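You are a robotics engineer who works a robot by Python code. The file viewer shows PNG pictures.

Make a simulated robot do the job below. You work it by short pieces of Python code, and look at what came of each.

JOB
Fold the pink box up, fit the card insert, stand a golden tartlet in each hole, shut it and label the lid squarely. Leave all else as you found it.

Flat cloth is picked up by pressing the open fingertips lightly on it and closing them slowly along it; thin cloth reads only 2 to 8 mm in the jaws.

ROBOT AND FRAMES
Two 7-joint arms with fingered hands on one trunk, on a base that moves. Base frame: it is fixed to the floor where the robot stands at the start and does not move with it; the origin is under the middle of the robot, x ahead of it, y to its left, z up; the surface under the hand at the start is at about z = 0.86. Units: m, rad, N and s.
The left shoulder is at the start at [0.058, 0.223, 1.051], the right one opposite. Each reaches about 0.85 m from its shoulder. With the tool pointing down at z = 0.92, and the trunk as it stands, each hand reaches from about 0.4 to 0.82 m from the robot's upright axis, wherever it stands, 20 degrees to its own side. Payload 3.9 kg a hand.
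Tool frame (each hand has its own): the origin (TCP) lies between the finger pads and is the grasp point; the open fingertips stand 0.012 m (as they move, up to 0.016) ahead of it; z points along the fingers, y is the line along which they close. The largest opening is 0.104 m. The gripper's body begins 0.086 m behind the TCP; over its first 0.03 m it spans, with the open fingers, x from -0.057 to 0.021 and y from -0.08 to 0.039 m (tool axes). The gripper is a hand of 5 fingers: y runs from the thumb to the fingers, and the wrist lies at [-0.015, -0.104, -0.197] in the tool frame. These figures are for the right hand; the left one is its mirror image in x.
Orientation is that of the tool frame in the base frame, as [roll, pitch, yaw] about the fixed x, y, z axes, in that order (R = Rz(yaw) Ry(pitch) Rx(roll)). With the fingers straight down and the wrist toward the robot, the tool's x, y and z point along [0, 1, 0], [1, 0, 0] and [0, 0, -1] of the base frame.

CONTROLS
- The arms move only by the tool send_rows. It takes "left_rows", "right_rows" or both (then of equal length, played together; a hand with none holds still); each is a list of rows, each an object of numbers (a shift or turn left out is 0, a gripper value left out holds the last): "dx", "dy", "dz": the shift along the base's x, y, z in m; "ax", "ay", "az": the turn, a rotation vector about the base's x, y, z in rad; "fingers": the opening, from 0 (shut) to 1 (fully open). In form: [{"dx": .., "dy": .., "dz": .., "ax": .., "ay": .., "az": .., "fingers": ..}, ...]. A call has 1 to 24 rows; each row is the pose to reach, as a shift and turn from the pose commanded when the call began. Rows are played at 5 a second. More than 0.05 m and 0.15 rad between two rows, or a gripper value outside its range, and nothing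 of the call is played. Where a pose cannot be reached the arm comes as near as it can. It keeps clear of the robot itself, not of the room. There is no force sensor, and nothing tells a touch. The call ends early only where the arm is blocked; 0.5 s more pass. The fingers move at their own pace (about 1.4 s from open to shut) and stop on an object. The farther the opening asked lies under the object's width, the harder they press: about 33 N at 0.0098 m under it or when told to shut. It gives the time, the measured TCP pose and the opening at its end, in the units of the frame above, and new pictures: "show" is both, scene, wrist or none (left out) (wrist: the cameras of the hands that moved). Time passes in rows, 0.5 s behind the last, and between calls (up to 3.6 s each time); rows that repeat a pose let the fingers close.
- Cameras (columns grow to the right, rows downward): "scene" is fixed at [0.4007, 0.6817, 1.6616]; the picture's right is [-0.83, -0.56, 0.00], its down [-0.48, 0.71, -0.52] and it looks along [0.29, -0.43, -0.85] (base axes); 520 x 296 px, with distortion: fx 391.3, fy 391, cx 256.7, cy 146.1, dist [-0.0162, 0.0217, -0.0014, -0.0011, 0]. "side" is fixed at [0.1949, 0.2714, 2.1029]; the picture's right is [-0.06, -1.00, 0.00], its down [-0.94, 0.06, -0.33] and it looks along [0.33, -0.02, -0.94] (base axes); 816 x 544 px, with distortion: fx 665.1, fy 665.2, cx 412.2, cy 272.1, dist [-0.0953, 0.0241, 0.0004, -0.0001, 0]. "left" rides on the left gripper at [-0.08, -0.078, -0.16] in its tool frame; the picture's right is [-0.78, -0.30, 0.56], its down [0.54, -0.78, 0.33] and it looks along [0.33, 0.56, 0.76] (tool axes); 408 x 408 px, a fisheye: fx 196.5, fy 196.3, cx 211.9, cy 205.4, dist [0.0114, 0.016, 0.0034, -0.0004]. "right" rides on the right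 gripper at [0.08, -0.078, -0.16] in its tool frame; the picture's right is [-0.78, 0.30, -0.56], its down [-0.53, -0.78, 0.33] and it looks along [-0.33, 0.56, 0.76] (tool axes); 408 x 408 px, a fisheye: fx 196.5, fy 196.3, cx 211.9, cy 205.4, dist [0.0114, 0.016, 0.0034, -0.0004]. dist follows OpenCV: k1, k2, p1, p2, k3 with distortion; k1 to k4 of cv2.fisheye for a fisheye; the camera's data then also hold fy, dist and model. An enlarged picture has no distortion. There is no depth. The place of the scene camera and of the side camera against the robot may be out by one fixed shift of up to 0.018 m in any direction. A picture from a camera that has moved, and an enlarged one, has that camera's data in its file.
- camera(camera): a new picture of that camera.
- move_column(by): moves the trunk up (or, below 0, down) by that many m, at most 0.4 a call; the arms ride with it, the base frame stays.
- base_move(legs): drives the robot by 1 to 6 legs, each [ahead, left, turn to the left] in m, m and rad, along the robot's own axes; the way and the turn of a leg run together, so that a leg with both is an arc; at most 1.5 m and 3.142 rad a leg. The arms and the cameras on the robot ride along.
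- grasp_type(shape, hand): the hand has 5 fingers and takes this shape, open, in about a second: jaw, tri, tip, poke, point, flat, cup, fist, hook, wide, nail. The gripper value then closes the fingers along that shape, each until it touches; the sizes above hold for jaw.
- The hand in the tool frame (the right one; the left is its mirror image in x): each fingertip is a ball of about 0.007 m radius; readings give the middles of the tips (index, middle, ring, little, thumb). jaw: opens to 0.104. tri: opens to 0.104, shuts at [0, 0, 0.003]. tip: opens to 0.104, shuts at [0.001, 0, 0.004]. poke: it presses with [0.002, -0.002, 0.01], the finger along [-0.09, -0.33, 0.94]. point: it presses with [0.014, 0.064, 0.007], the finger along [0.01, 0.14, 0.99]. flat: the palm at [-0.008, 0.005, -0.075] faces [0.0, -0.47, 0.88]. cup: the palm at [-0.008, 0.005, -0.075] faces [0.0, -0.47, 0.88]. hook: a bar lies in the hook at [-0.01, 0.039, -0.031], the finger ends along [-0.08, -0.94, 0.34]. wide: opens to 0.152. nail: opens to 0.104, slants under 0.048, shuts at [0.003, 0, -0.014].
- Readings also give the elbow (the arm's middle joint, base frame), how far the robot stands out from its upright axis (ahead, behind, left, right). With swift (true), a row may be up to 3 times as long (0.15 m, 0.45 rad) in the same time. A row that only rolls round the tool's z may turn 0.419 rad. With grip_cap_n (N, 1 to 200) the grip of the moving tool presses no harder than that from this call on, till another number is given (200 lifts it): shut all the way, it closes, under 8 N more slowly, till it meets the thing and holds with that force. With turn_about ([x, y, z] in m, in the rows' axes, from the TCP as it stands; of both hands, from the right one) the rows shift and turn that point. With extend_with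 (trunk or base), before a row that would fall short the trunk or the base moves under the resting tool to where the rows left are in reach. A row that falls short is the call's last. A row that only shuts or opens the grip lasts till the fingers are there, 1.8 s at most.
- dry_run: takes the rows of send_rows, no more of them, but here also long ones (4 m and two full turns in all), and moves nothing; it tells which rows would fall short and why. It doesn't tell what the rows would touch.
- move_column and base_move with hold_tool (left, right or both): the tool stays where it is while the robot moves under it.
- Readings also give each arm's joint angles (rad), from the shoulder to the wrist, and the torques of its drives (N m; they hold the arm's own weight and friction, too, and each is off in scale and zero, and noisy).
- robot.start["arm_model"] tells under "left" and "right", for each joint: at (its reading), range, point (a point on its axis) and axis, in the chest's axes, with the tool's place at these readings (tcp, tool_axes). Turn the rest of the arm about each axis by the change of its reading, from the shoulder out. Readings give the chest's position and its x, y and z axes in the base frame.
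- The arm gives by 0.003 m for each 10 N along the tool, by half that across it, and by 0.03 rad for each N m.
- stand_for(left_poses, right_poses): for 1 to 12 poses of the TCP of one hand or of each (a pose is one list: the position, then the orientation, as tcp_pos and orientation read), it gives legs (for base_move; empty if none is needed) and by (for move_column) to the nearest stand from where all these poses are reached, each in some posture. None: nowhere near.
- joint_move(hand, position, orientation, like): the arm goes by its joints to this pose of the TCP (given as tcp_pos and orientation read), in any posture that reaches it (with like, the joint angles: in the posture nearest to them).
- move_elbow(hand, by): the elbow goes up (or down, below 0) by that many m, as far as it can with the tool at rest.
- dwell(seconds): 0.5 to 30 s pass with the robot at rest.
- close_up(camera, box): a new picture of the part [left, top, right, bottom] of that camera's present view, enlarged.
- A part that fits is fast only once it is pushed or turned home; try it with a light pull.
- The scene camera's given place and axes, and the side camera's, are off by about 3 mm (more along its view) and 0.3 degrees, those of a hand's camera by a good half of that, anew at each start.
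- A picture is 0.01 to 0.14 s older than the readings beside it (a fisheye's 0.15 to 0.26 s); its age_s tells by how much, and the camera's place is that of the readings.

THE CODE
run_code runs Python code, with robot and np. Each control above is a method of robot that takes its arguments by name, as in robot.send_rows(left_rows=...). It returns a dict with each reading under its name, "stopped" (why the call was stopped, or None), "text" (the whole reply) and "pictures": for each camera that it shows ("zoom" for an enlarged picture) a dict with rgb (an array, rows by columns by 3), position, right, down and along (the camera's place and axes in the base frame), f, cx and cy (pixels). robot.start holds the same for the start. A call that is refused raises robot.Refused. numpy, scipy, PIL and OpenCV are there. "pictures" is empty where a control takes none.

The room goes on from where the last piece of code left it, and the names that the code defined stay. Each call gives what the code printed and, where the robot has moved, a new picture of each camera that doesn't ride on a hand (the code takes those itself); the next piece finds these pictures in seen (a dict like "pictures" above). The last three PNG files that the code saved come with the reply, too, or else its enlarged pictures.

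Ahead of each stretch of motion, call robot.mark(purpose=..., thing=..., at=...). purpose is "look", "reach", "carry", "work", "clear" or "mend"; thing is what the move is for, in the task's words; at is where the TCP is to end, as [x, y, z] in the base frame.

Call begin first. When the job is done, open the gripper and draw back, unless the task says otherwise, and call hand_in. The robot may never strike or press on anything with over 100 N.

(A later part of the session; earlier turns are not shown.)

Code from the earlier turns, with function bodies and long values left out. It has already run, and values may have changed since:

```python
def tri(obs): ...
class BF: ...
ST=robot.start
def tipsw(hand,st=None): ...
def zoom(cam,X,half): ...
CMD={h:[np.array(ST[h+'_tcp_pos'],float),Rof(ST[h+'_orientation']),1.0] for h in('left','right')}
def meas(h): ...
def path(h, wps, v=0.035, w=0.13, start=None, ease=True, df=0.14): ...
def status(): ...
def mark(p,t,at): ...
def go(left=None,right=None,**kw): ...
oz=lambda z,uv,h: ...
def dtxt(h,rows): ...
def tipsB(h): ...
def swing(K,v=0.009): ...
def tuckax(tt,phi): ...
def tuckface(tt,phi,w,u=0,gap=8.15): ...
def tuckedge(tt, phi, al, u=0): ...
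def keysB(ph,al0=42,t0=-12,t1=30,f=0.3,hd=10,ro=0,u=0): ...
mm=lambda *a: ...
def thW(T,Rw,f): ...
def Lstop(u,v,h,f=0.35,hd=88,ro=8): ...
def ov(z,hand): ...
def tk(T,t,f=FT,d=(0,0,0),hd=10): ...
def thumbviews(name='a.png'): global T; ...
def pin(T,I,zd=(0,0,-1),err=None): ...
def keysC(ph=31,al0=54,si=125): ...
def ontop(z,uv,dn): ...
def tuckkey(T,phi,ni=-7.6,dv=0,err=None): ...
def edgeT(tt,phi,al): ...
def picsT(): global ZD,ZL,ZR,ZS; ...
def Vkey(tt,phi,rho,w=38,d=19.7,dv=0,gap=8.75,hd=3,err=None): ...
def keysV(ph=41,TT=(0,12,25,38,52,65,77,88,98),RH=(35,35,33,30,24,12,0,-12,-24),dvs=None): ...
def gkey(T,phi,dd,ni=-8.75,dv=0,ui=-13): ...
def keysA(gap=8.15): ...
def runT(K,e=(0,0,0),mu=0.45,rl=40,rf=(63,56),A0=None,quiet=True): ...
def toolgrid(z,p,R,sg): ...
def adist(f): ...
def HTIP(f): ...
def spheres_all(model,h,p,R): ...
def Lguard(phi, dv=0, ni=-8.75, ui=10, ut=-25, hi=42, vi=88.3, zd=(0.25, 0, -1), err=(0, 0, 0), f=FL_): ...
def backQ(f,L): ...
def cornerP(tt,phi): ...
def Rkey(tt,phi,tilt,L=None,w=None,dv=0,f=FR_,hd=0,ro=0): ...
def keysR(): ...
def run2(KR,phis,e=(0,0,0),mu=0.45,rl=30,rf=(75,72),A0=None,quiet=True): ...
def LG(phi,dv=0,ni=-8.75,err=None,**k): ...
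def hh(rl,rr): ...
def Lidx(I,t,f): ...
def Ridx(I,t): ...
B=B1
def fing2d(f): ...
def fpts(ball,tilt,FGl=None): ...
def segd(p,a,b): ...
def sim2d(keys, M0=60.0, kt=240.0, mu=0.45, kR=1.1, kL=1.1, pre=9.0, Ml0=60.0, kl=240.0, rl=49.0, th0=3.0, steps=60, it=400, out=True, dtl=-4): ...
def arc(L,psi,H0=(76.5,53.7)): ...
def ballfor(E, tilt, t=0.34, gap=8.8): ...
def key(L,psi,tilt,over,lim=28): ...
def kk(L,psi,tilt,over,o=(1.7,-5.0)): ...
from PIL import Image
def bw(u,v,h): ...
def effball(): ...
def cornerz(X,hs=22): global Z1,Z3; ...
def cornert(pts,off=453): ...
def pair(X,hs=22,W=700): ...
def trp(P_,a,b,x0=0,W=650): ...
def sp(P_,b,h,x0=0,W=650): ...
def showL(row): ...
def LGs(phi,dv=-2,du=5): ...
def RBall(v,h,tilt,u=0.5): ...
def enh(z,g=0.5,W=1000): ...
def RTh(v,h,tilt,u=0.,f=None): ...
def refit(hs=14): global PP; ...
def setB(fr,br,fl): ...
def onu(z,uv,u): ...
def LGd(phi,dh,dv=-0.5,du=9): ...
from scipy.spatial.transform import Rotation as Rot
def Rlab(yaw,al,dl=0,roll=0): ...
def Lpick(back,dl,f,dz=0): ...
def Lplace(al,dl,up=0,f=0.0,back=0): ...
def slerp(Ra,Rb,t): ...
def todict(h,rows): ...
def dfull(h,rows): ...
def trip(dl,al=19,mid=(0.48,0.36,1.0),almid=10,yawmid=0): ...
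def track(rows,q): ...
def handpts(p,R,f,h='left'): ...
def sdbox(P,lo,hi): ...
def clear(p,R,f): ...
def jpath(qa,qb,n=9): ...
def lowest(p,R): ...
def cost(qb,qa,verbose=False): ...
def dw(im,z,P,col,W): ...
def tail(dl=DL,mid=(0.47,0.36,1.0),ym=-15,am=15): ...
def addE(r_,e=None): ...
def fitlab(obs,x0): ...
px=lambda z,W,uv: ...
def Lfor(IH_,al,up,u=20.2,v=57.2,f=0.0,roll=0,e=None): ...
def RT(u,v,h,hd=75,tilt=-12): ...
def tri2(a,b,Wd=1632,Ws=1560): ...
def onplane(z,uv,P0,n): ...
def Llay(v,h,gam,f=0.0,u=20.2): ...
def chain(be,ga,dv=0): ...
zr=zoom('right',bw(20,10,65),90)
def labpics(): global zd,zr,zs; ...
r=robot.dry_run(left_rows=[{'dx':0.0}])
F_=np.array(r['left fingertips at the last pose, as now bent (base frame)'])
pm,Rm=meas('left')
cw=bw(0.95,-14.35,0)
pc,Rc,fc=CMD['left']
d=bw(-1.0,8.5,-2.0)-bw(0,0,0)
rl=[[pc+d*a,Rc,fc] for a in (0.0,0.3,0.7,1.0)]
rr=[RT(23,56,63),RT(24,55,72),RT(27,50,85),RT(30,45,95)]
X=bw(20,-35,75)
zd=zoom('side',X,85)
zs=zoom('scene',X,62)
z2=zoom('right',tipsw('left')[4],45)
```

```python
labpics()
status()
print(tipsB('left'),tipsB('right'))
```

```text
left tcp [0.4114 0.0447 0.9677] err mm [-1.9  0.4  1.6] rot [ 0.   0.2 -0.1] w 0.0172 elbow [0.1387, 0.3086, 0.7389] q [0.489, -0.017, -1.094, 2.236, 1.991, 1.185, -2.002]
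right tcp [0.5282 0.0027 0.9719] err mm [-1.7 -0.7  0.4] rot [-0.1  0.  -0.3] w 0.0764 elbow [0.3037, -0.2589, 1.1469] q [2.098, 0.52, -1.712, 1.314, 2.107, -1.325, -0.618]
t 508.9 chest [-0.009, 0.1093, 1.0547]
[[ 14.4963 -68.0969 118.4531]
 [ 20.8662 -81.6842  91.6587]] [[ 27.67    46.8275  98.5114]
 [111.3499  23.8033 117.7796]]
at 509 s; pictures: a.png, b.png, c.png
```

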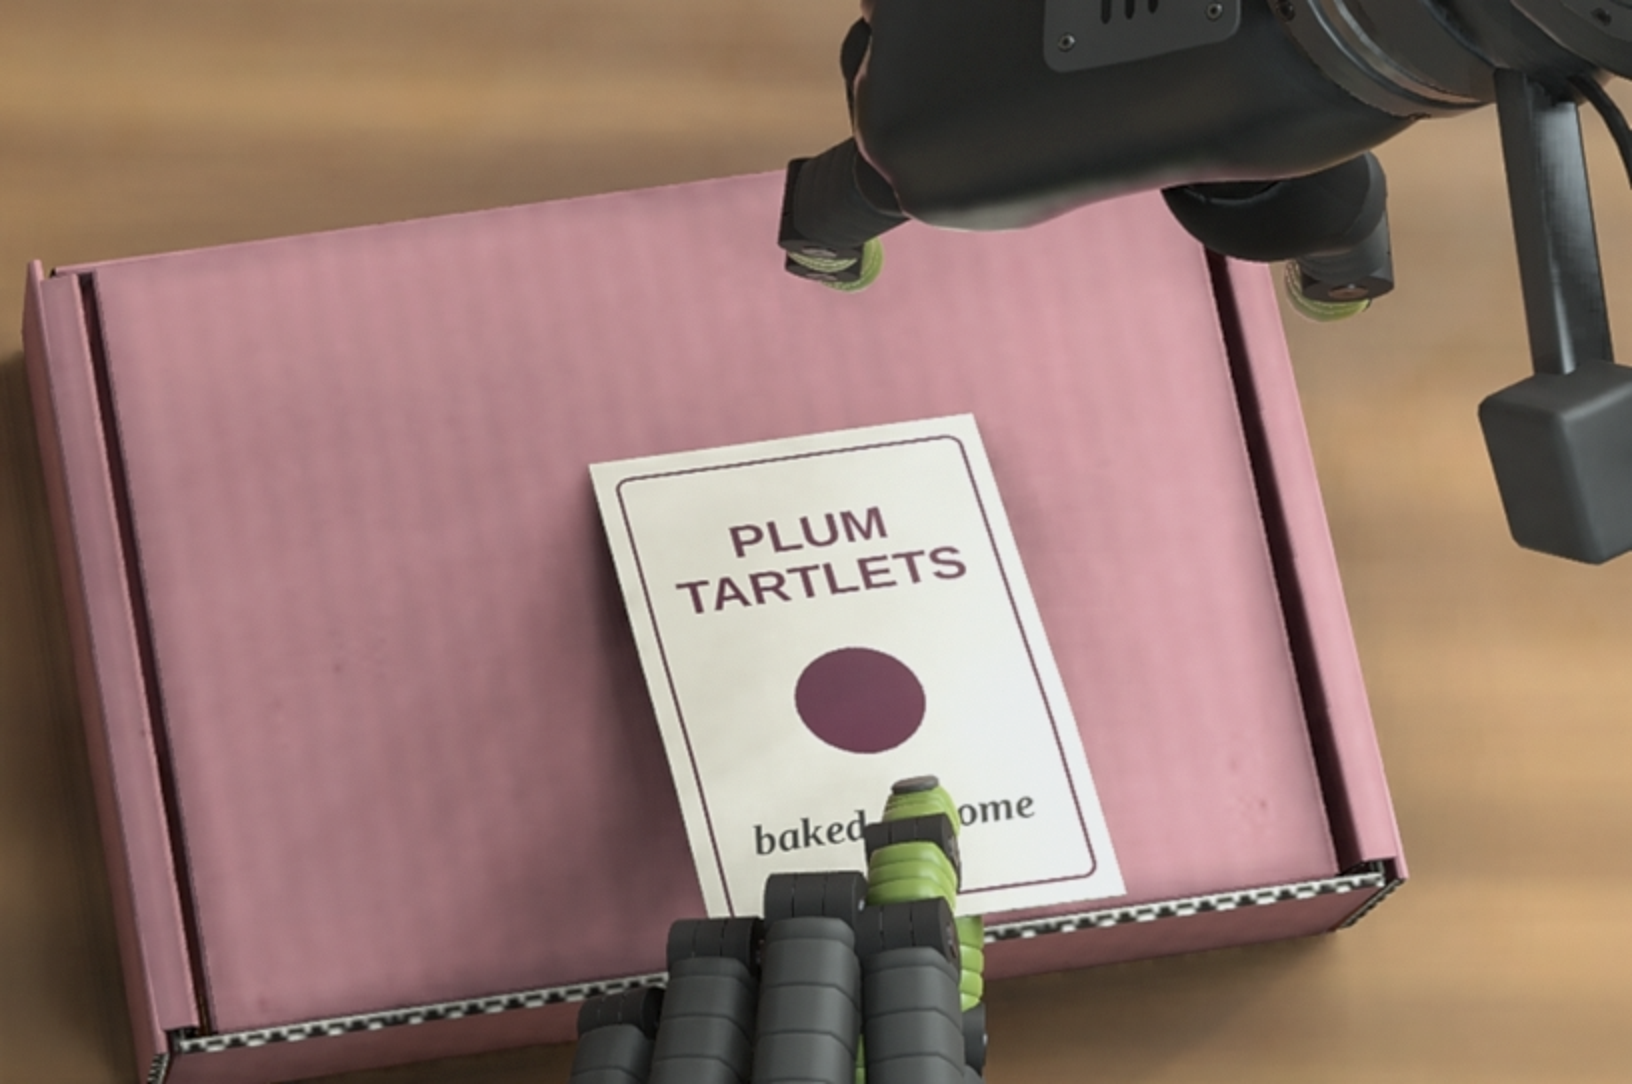

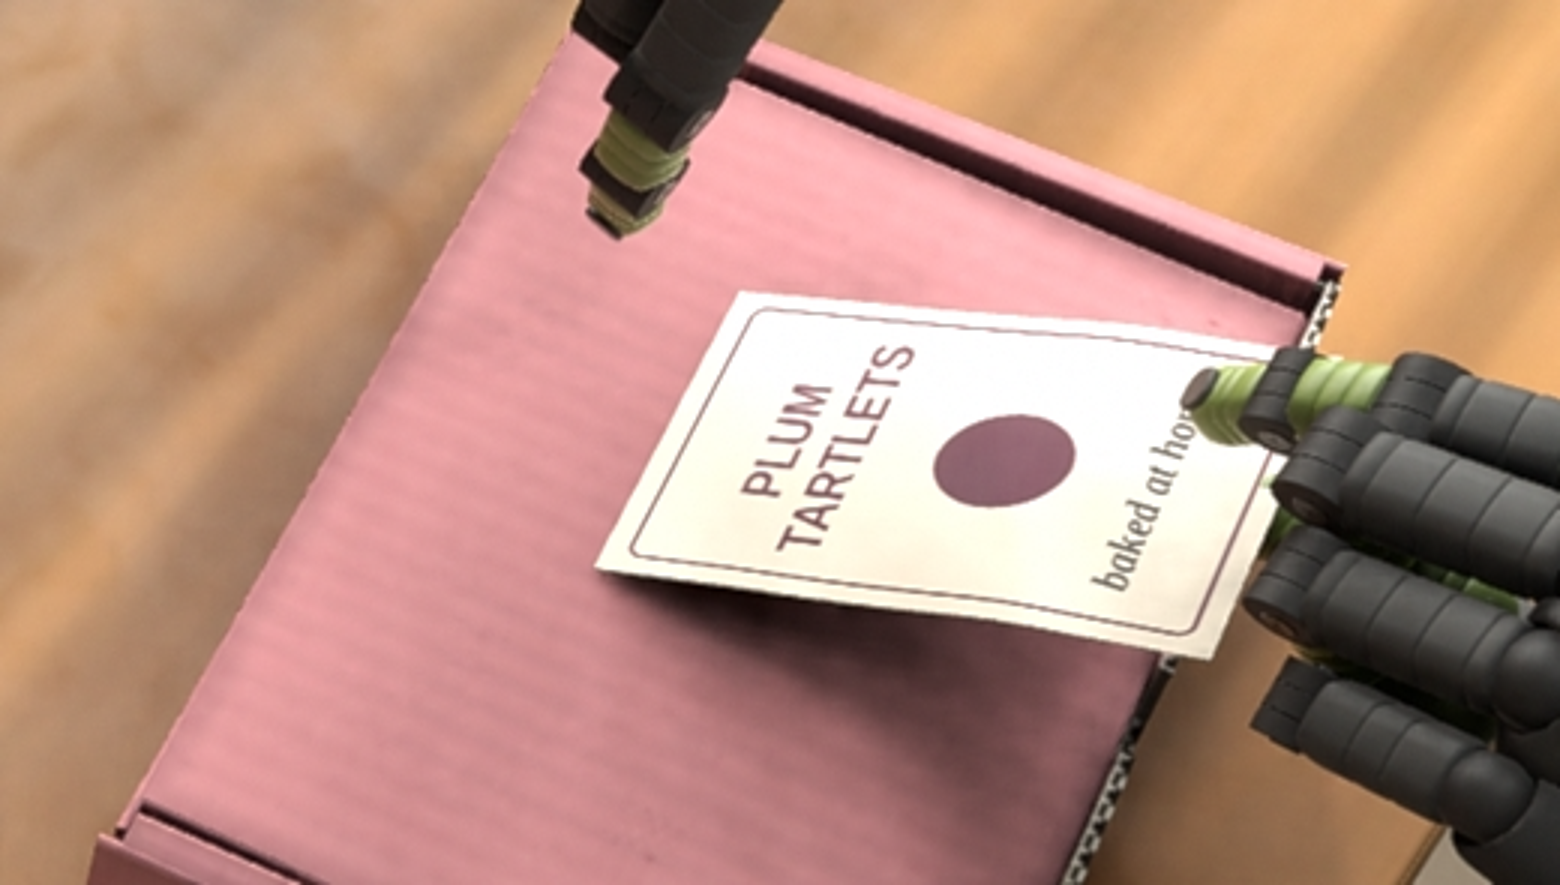

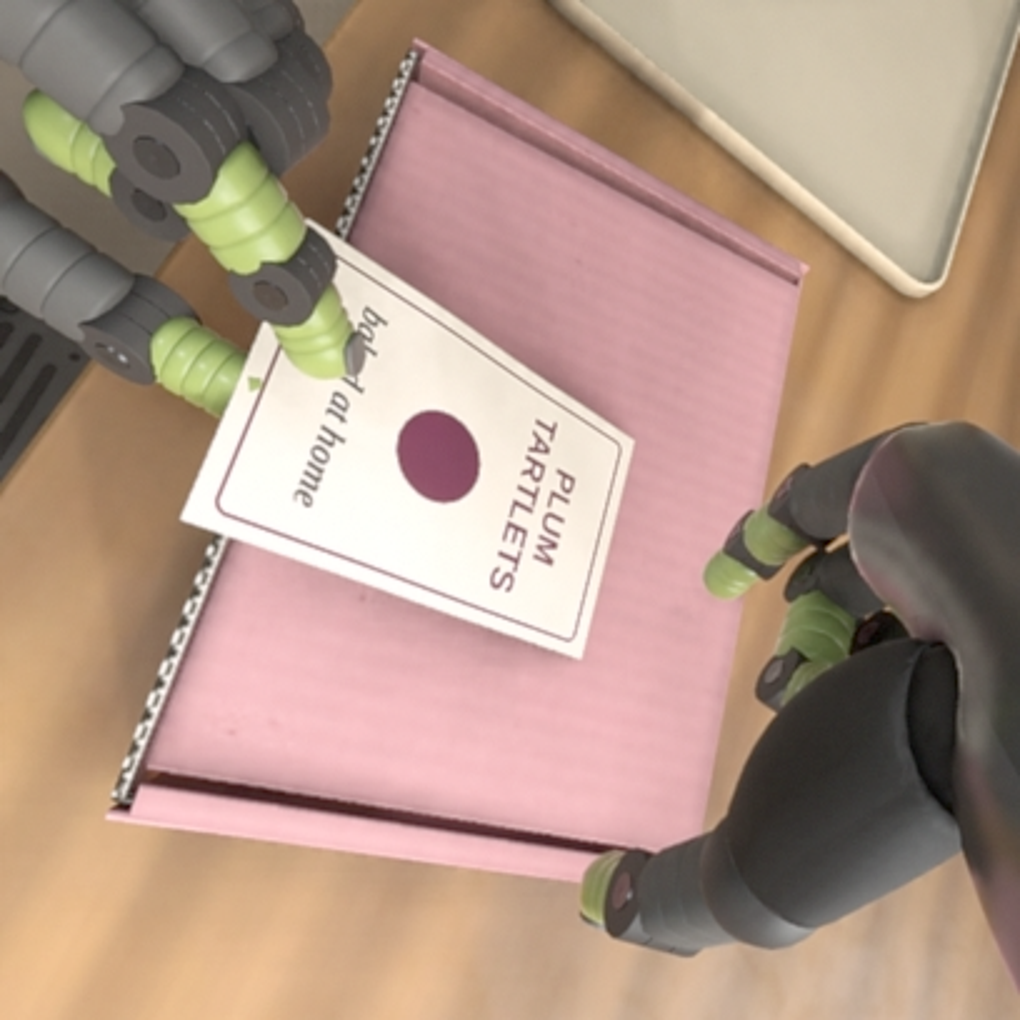

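```python
print(tri2((589,463),(597,568)),tri2((972,414),(740,293)))
def tri3(l):
    X,e_=tri([(z,px(z,W,p)) for z,W,p in l]); return B.l(X)*1000,np.array(e_)*1000
print('far L',tri3([(zd,1632,(589,463)),(zs,1560,(597,568)),(zr,1020,(634,440))]))
print('far R',tri3([(zd,1632,(972,414)),(zs,1560,(740,293)),(zr,1020,(582,659))]))
print('near R',tri3([(zd,1632,(1126,892)),(zr,1020,(181,519))]))
print('near L',tri3([(zs,1560,(1211,659)),(zr,1020,(307,218))]))
print('dot',tri3([(zd,1632,(860,700)),(zs,1560,(1004,461)),(zr,1020,(439,456))]))
print(clear(*CMD['left']))
R=CMD['left'][1]; print(R, B.l(CMD['left'][0])*1000)
for n,P,r in handpts(*CMD['left']): print(n,np.round(B.l(P)*1000),r)
```

```text
(array([-19.2934,  22.6039,  54.4598]), np.float64(0.37299764613754804)) (array([56.8724, 22.3005, 53.498 ]), np.float64(0.0375434271995534))
far L (array([-19.0322,  23.2717,  54.3186]), array([0.2755, 1.0275, 1.2949]))
far R (array([56.9934, 23.0288, 53.8134]), array([0.7597, 0.8327, 1.5914]))
near R (array([ 56.4552, -81.7178,  95.8429]), array([0.3054, 0.3054]))
near L (array([-19.8505, -81.5847,  97.3451]), array([0.8974, 0.8974]))
dot (array([ 18.8141, -36.1544,  80.4202]), array([0.3493, 0.3245, 0.4792]))
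{'table': (76, 'thumb'), 'tray': (178, 'palm'), 'disp': (480, 'palm'), 'box': (26, 'thumb'), 'sheet': (355, 'index')}
[[ 0.1618  0.4152  0.8952]
 [ 0.9364  0.2215 -0.272 ]
 [-0.3112  0.8823 -0.353 ]] [ 17.2527 -75.48   106.0868]
palm [ -12. -145.  155.] 0.017
palm [ -14. -170.  139.] 0.018
palm [ -16. -195.  123.] 0.019
palm [ -18. -220.  107.] 0.02
palm [ -33. -141.  150.] 0.017
palm [ -34. -166.  134.] 0.019333333333333334
palm [ -34. -191.  118.] 0.021666666666666667
palm [ -34. -215.  102.] 0.024
palm [ -54. -140.  138.] 0.017
palm [ -53. -164.  124.] 0.018
palm [ -51. -187.  110.] 0.019
palm [ -50. -211.   96.] 0.02
wrist [ -35. -222.   97.] 0.036
wrist [ -38. -244.   91.] 0.04
wrist [ -42. -266.   85.] 0.044
wrist [ -46. -288.   79.] 0.048
cam [  48. -272.  120.] 0.022
cam [  48. -272.  120.] 0.022
cam [  48. -273.  120.] 0.022
cam [  47. -273.  120.] 0.022
cam [  46. -277.  120.] 0.01
cam [  27. -270.  113.] 0.009333333333333334
cam [   8. -264.  106.] 0.008666666666666668
cam [ -12. -257.   98.] 0.008
index [  -8. -133.  161.] 0.009
index [  -4. -118.  156.] 0.008766666666666667
index [   0. -103.  151.] 0.008533333333333334
index [  4. -89. 147.] 0.0083
index [  4. -89. 147.] 0.0083
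index [  7. -83. 142.] 0.008133333333333333
index [  9. -77. 137.] 0.007966666666666667
index [ 11. -71. 132.] 0.0078
index [ 11. -71. 132.] 0.0078
index [ 13. -70. 127.] 0.007633333333333333
index [ 14. -68. 122.] 0.007466666666666667
index [ 16. -67. 118.] 0.0073
curl [ -27. -128.  159.] 0.009
curl [ -22. -116.  154.] 0.008666666666666668
curl [ -17. -103.  149.] 0.008333333333333333
curl [-11. -90. 144.] 0.008
curl [-11. -90. 144.] 0.008
curl [ -9. -92. 136.] 0.007733333333333334
curl [ -7. -95. 128.] 0.007466666666666667
curl [ -4. -98. 120.] 0.0072
curl [ -4. -98. 120.] 0.0072
curl [  -5. -103.  119.] 0.006900000000000001
curl [  -5. -109.  117.] 0.0066
curl [  -6. -114.  116.] 0.0063
curl [ -42. -126.  150.] 0.009
curl [ -37. -115.  146.] 0.008666666666666668
curl [ -32. -103.  143.] 0.008333333333333333
curl [-27. -92. 139.] 0.008
curl [-27. -92. 139.] 0.008
curl [-25. -95. 131.] 0.007733333333333334
curl [-23. -97. 123.] 0.007466666666666667
curl [ -21. -100.  115.] 0.0072
curl [ -21. -100.  115.] 0.0072
curl [ -21. -106.  113.] 0.006900000000000001
curl [ -22. -112.  112.] 0.0066
curl [ -23. -118.  110.] 0.0063
curl [ -57. -128.  141.] 0.008
curl [ -51. -118.  137.] 0.007833333333333335
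curl [ -45. -109.  133.] 0.007666666666666667
curl [-40. -99. 128.] 0.0075
curl [-40. -99. 128.] 0.0075
curl [ -38. -105.  121.] 0.007000000000000001
curl [ -36. -111.  114.] 0.0065
curl [ -34. -117.  107.] 0.006
thumb [  -5. -161.  114.] 0.018
thumb [  -1. -153.  106.] 0.016333333333333335
thumb [   3. -145.   99.] 0.014666666666666668
thumb [   7. -137.   91.] 0.013
thumb [   7. -137.   91.] 0.013
thumb [   9. -129.   89.] 0.011833333333333335
thumb [  12. -122.   87.] 0.010666666666666668
thumb [  14. -114.   85.] 0.0095
thumb [  14. -114.   85.] 0.0095
thumb [  15. -108.   86.] 0.009333333333333334
thumb [  17. -103.   86.] 0.009166666666666668
thumb [ 18. -98.  86.] 0.009
thumb [ 18. -98.  86.] 0.009
thumb [ 19. -92.  88.] 0.008333333333333333
thumb [ 20. -86.  90.] 0.007666666666666666
thumb [ 21. -80.  92.] 0.007
at 509 s; pictures: none, as the robot has not moved
```

```python
eu=bw(1,0,0)-bw(0,0,0); eu/=np.linalg.norm(eu)
p0,R0,f0=CMD['left']
th0=tipsw('left')[4]
def Lth(u,v,h,da,f=0.14):
    Q=Rot.from_rotvec(-eu*np.radians(da)).as_matrix()
    return [bw(u,v,h)+Q@(p0-th0),Q@R0,f]
for da in (0,6,10,14):
    w=Lth(22.5,-54.3,68.5,da); 
    pts=[(B.l(P)*1000,r*1000) for n,P,r in handpts(*w) if n=='thumb']
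    c=min(sdbox(P/1000,np.array([-.121,-.079,0]),np.array([.121,.079,.0527]))*1000-r for P,r in pts)
    print(da,clear(*w),round(c,1),[hh(w,RT(20,v,60)) for v in (38,5,-5)])
w=Lth(22.5,-54.3,68.5,10)
rl=path('left',[Lth(21.8,-66,84,4),w],v=0.006,w=0.04)
print(len(rl),dtxt('left',rl))
print(CMD['right'], RT(20,38,60))
```

```text
0 {'table': (53, 'thumb'), 'tray': (160, 'palm'), 'disp': (473, 'palm'), 'box': (-3, 'thumb'), 'sheet': (331, 'index')} 0.7 [(65, 'ind', 'ind'), (33, 'ind', 'ind'), (23, 'ind', 'ind')]
6 {'table': (56, 'thumb'), 'tray': (163, 'palm'), 'disp': (472, 'palm'), 'box': (0, 'thumb'), 'sheet': (328, 'index')} 2.9 [(62, 'ind', 'ind'), (29, 'ind', 'ind'), (20, 'ind', 'ind')]
10 {'table': (57, 'thumb'), 'tray': (164, 'palm'), 'disp': (472, 'palm'), 'box': (1, 'thumb'), 'sheet': (326, 'index')} 4.1 [(59, 'ind', 'ind'), (27, 'ind', 'ind'), (17, 'ind', 'ind')]
14 {'table': (58, 'thumb'), 'tray': (166, 'palm'), 'disp': (471, 'palm'), 'box': (2, 'thumb'), 'sheet': (324, 'index')} 5.3 [(57, 'ind', 'ind'), (25, 'ind', 'ind'), (15, 'ind', 'ind')]
8 every row is in reach
[array([0.5299, 0.0034, 0.9715]), array([[-0.9847,  0.1703, -0.0362],
       [ 0.1742,  0.9632, -0.2047],
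       [ 0.    , -0.2079, -0.9781]]), 0.7082586645506109] (array([0.522 , 0.0127, 0.9365]), array([[-0.9847,  0.1703, -0.0362],
       [ 0.1742,  0.9632, -0.2047],
       [ 0.    , -0.2079, -0.9781]]), 0.7082586645506109)
at 509 s; pictures: scene, side
```

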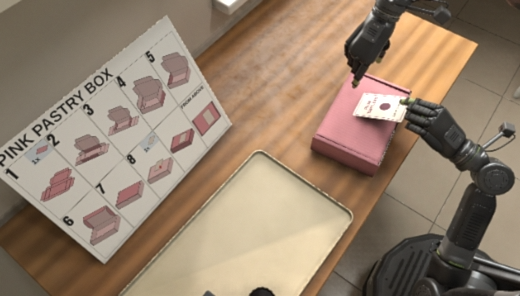

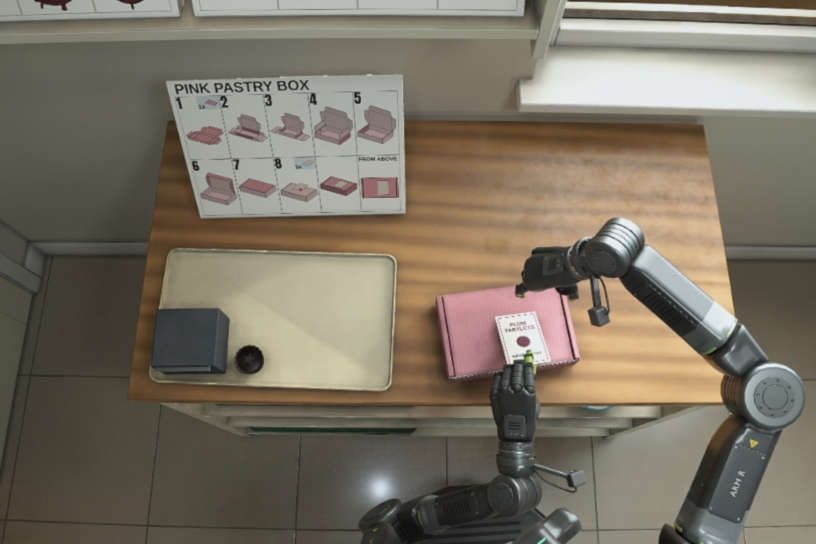

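```python
w=Lth(22.5,-54.5,69.5,10)
rl=path('left',[Lth(21.8,-66,84,4),w],v=0.006,w=0.04)
mark('mend','label: lay it at its place on the lid',w[0])
go(rl)
print(tipsB('left'))
labpics()
```

```text
left tcp [0.4411 0.0455 0.9434] err mm [-1.8  0.3  0.8] rot [-0.2 -0.1 -0. ] w 0.0177 elbow [0.1692, 0.3086, 0.7553] q [0.588, -0.012, -1.047, 2.197, 2.213, 1.325, -2.002]
right tcp [0.5283 0.0027 0.9714] err mm [-1.6 -0.7 -0.1] rot [-0.1  0.  -0.2] w 0.0764 elbow [0.3037, -0.2589, 1.1469] q [2.096, 0.518, -1.714, 1.314, 2.107, -1.325, -0.62]
t 511.0 chest [-0.009, 0.1093, 1.055]
[[ 16.2228 -36.7511  92.4223]
 [ 22.7137 -54.6803  68.3486]]
at 511 s; pictures: scene, side, a.png, b.png, c.png
```

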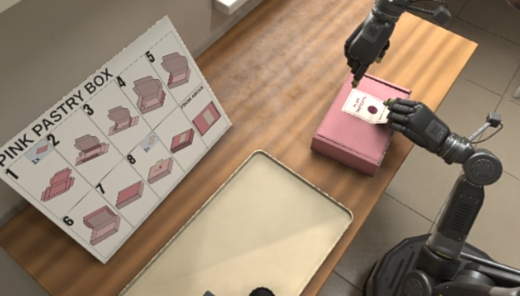

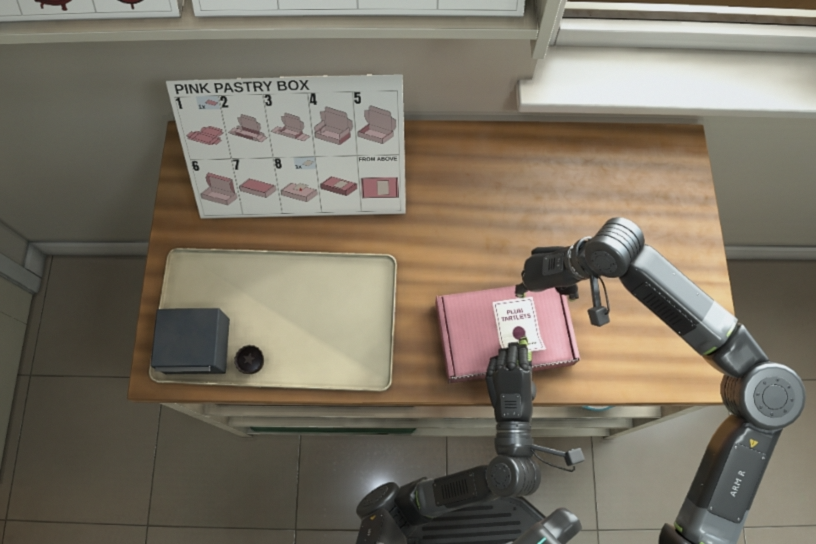

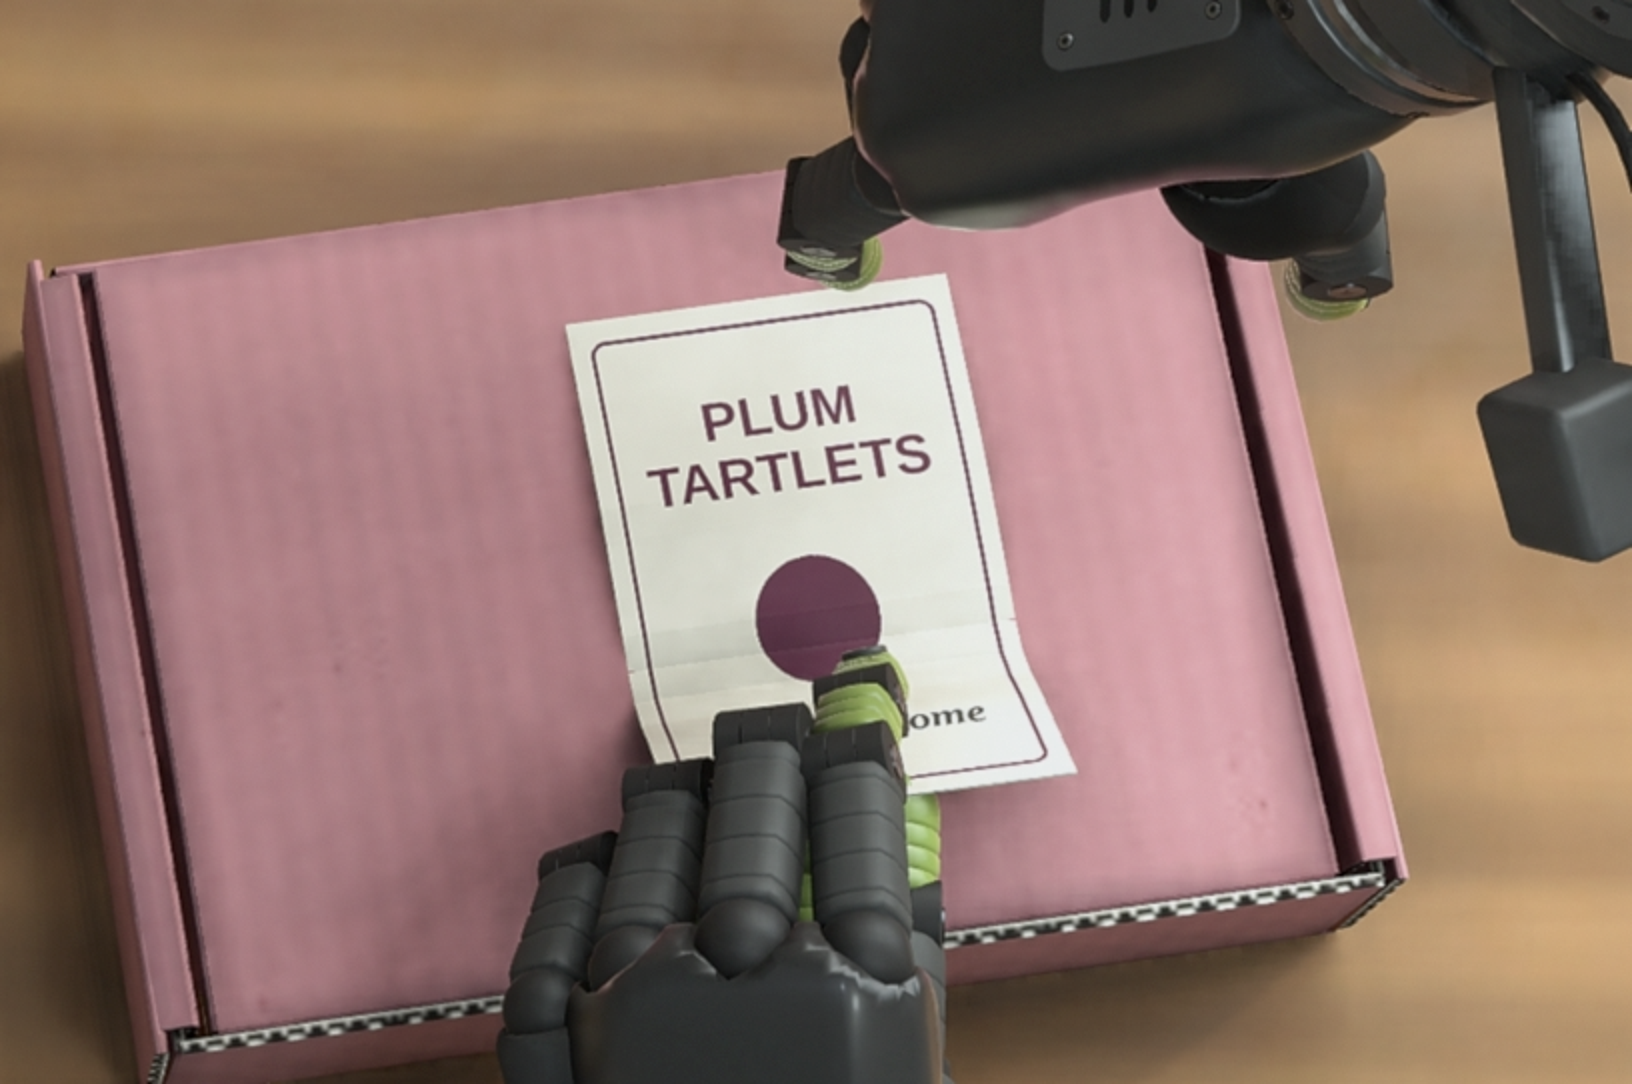

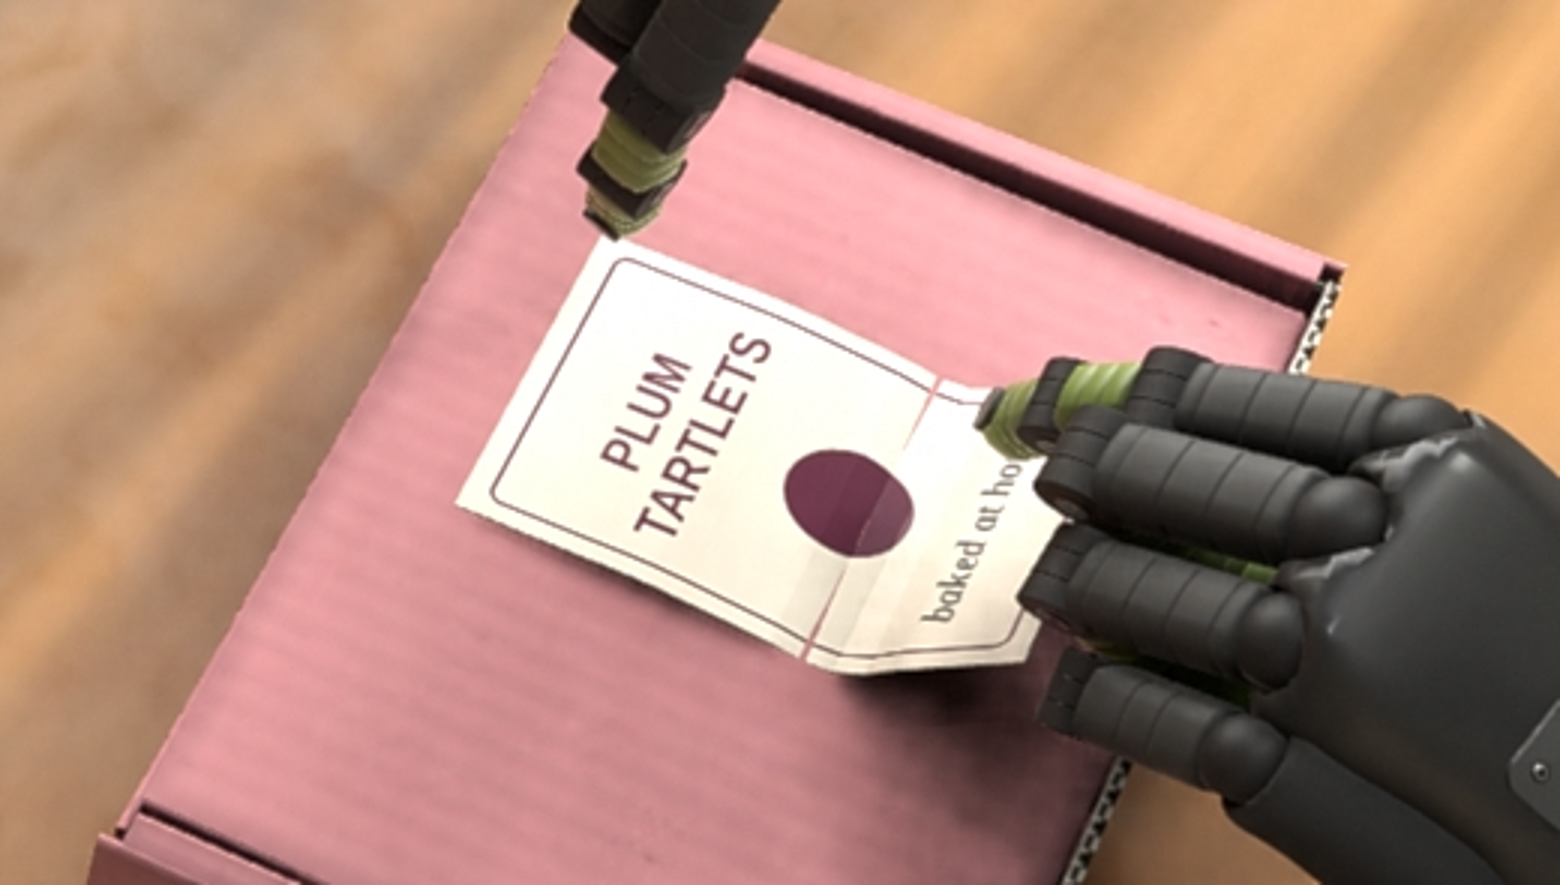

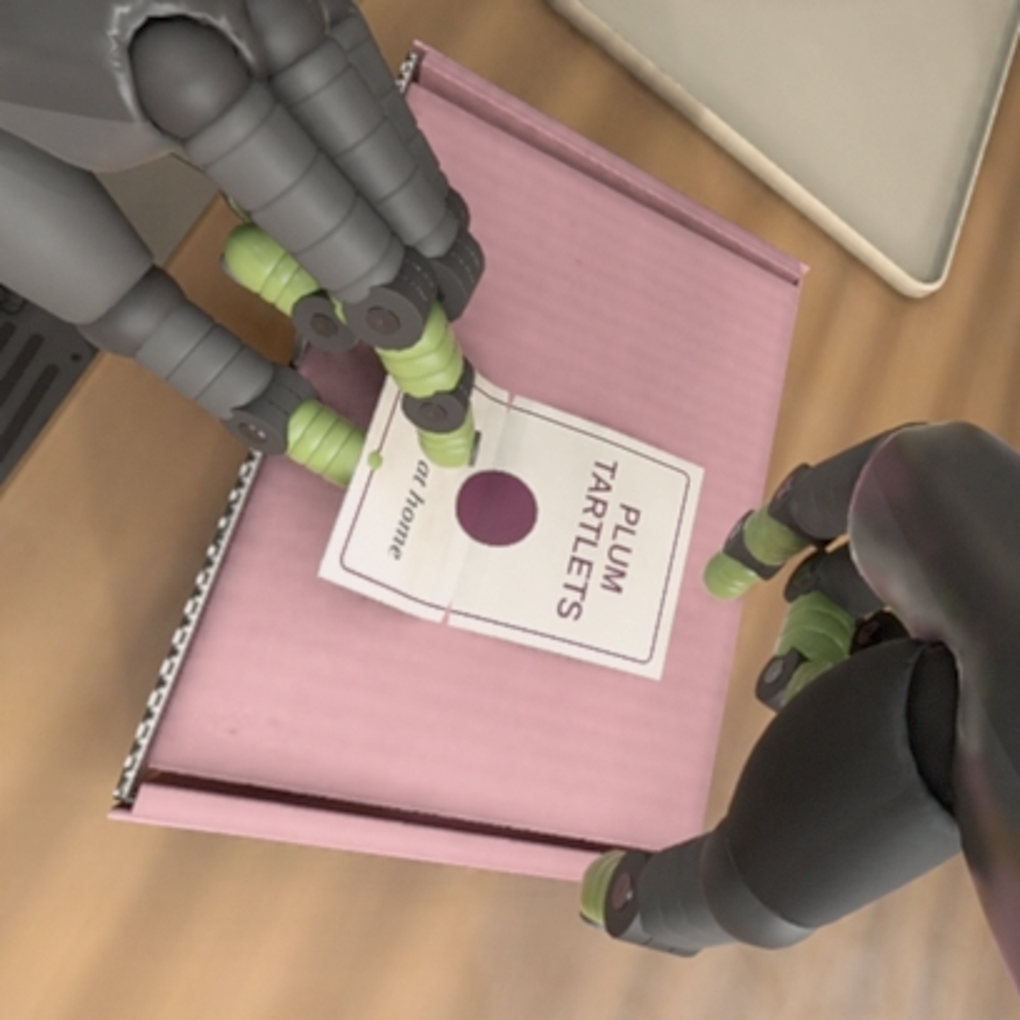

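```python
print('far L',tri3([(zd,1632,(566,324)),(zs,1560,(456,503)),(zr,1020,(704,468))]))
print('far R',tri3([(zd,1632,(946,274)),(zs,1560,(607,233)),(zr,1020,(660,680))]))
print('near R',tri3([(zd,1632,(1077,771)),(zr,1020,(318,575))]))
print('hinge L',tri3([(zd,1632,(628,672)),(zs,1560,(805,658)),(zr,1020,(513,395))]))
print('hinge R',tri3([(zd,1632,(1014,619)),(zs,1560,(938,377)),(zr,1020,(445,623))]))
print('dot',tri3([(zd,1632,(818,618)),(zs,1560,(849,503)),(zr,1020,(497,508))]))
for nm,q in (('FL',(566,324)),('FR',(946,274)),('HL',(628,672)),('HR',(1014,619)),('lid BL',(96,272)),('lid FL',(213,1033)),('lid FR',(1337,873)),('wall FR',(1407,876)),('wall BL',(37,260))):
    print(nm,B.l(oz(zd,px(zd,1632,q),0.86+0.054))*1000)
```

```text
far L (array([-18.4954,  51.4186,  55.0462]), array([0.1807, 0.2934, 0.4711]))
far R (array([57.421 , 50.8954, 55.038 ]), array([0.2196, 0.5956, 0.8003]))
near R (array([ 57.1171, -54.002 ,  75.0784]), array([0.4888, 0.4888]))
hinge L (array([-18.5609, -18.3651,  52.2001]), array([0.477 , 0.7193, 0.9488]))
hinge R (array([ 57.0626, -18.39  ,  51.92  ]), array([0.4414, 0.1147, 0.5163]))
dot (array([ 19.2306, -13.3815,  52.9733]), array([0.0968, 0.5156, 0.6116]))
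FL [-18.4042  51.5414  54.    ]
FR [57.5043 51.0125 54.    ]
HL [-19.29   -19.0025  54.    ]
HR [ 56.4622 -19.29    54.    ]
lid BL [-108.0602   75.2129   54.    ]
lid FL [-109.8403  -76.5729   54.    ]
lid FR [107.2044 -76.7939  54.    ]
wall FR [120.2779 -79.2562  54.    ]
wall BL [-119.1776   79.3093   54.    ]
at 511 s; pictures: none, as the robot has not moved
```

```python
w=Lth(23.0,-49.0,69.5,10)
rl=path('left',[w],v=0.002,w=0.04)
rr=path('right',[RT(21.6,33,72)],v=0.008)
print(len(rl),len(rr),hh(w,rr[-1]))
mark('mend','label: lay it at its place on the lid',w[0])
go(rl,rr)
print(tipsB('left'),tipsB('right'))
labpics()
```

```text
4 5 (51, 'ind', 'ind')
left tcp [0.448  0.0452 0.9437] err mm [-0.4 -0.   1.1] rot [-0.2 -0.1 -0. ] w 0.0148 elbow [0.1742, 0.3095, 0.7536] q [0.599, -0.014, -1.038, 2.185, 2.224, 1.319, -1.998]
right tcp [0.5149 0.0095 0.9478] err mm [-2.3 -1.2 -0.7] rot [-0.1  0.  -0.2] w 0.0764 elbow [0.3053, -0.266, 1.1385] q [2.068, 0.545, -1.721, 1.408, 2.07, -1.265, -0.569]
t 512.9 chest [-0.0089, 0.1094, 1.0549]
[[ 17.1196 -29.9031  92.7223]
 [ 23.6381 -48.0967  69.8566]] [[ 19.7203  34.0847  74.4114]
 [103.4462  11.228   93.6796]]
at 513 s; pictures: scene, side, a.png, b.png, c.png
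```

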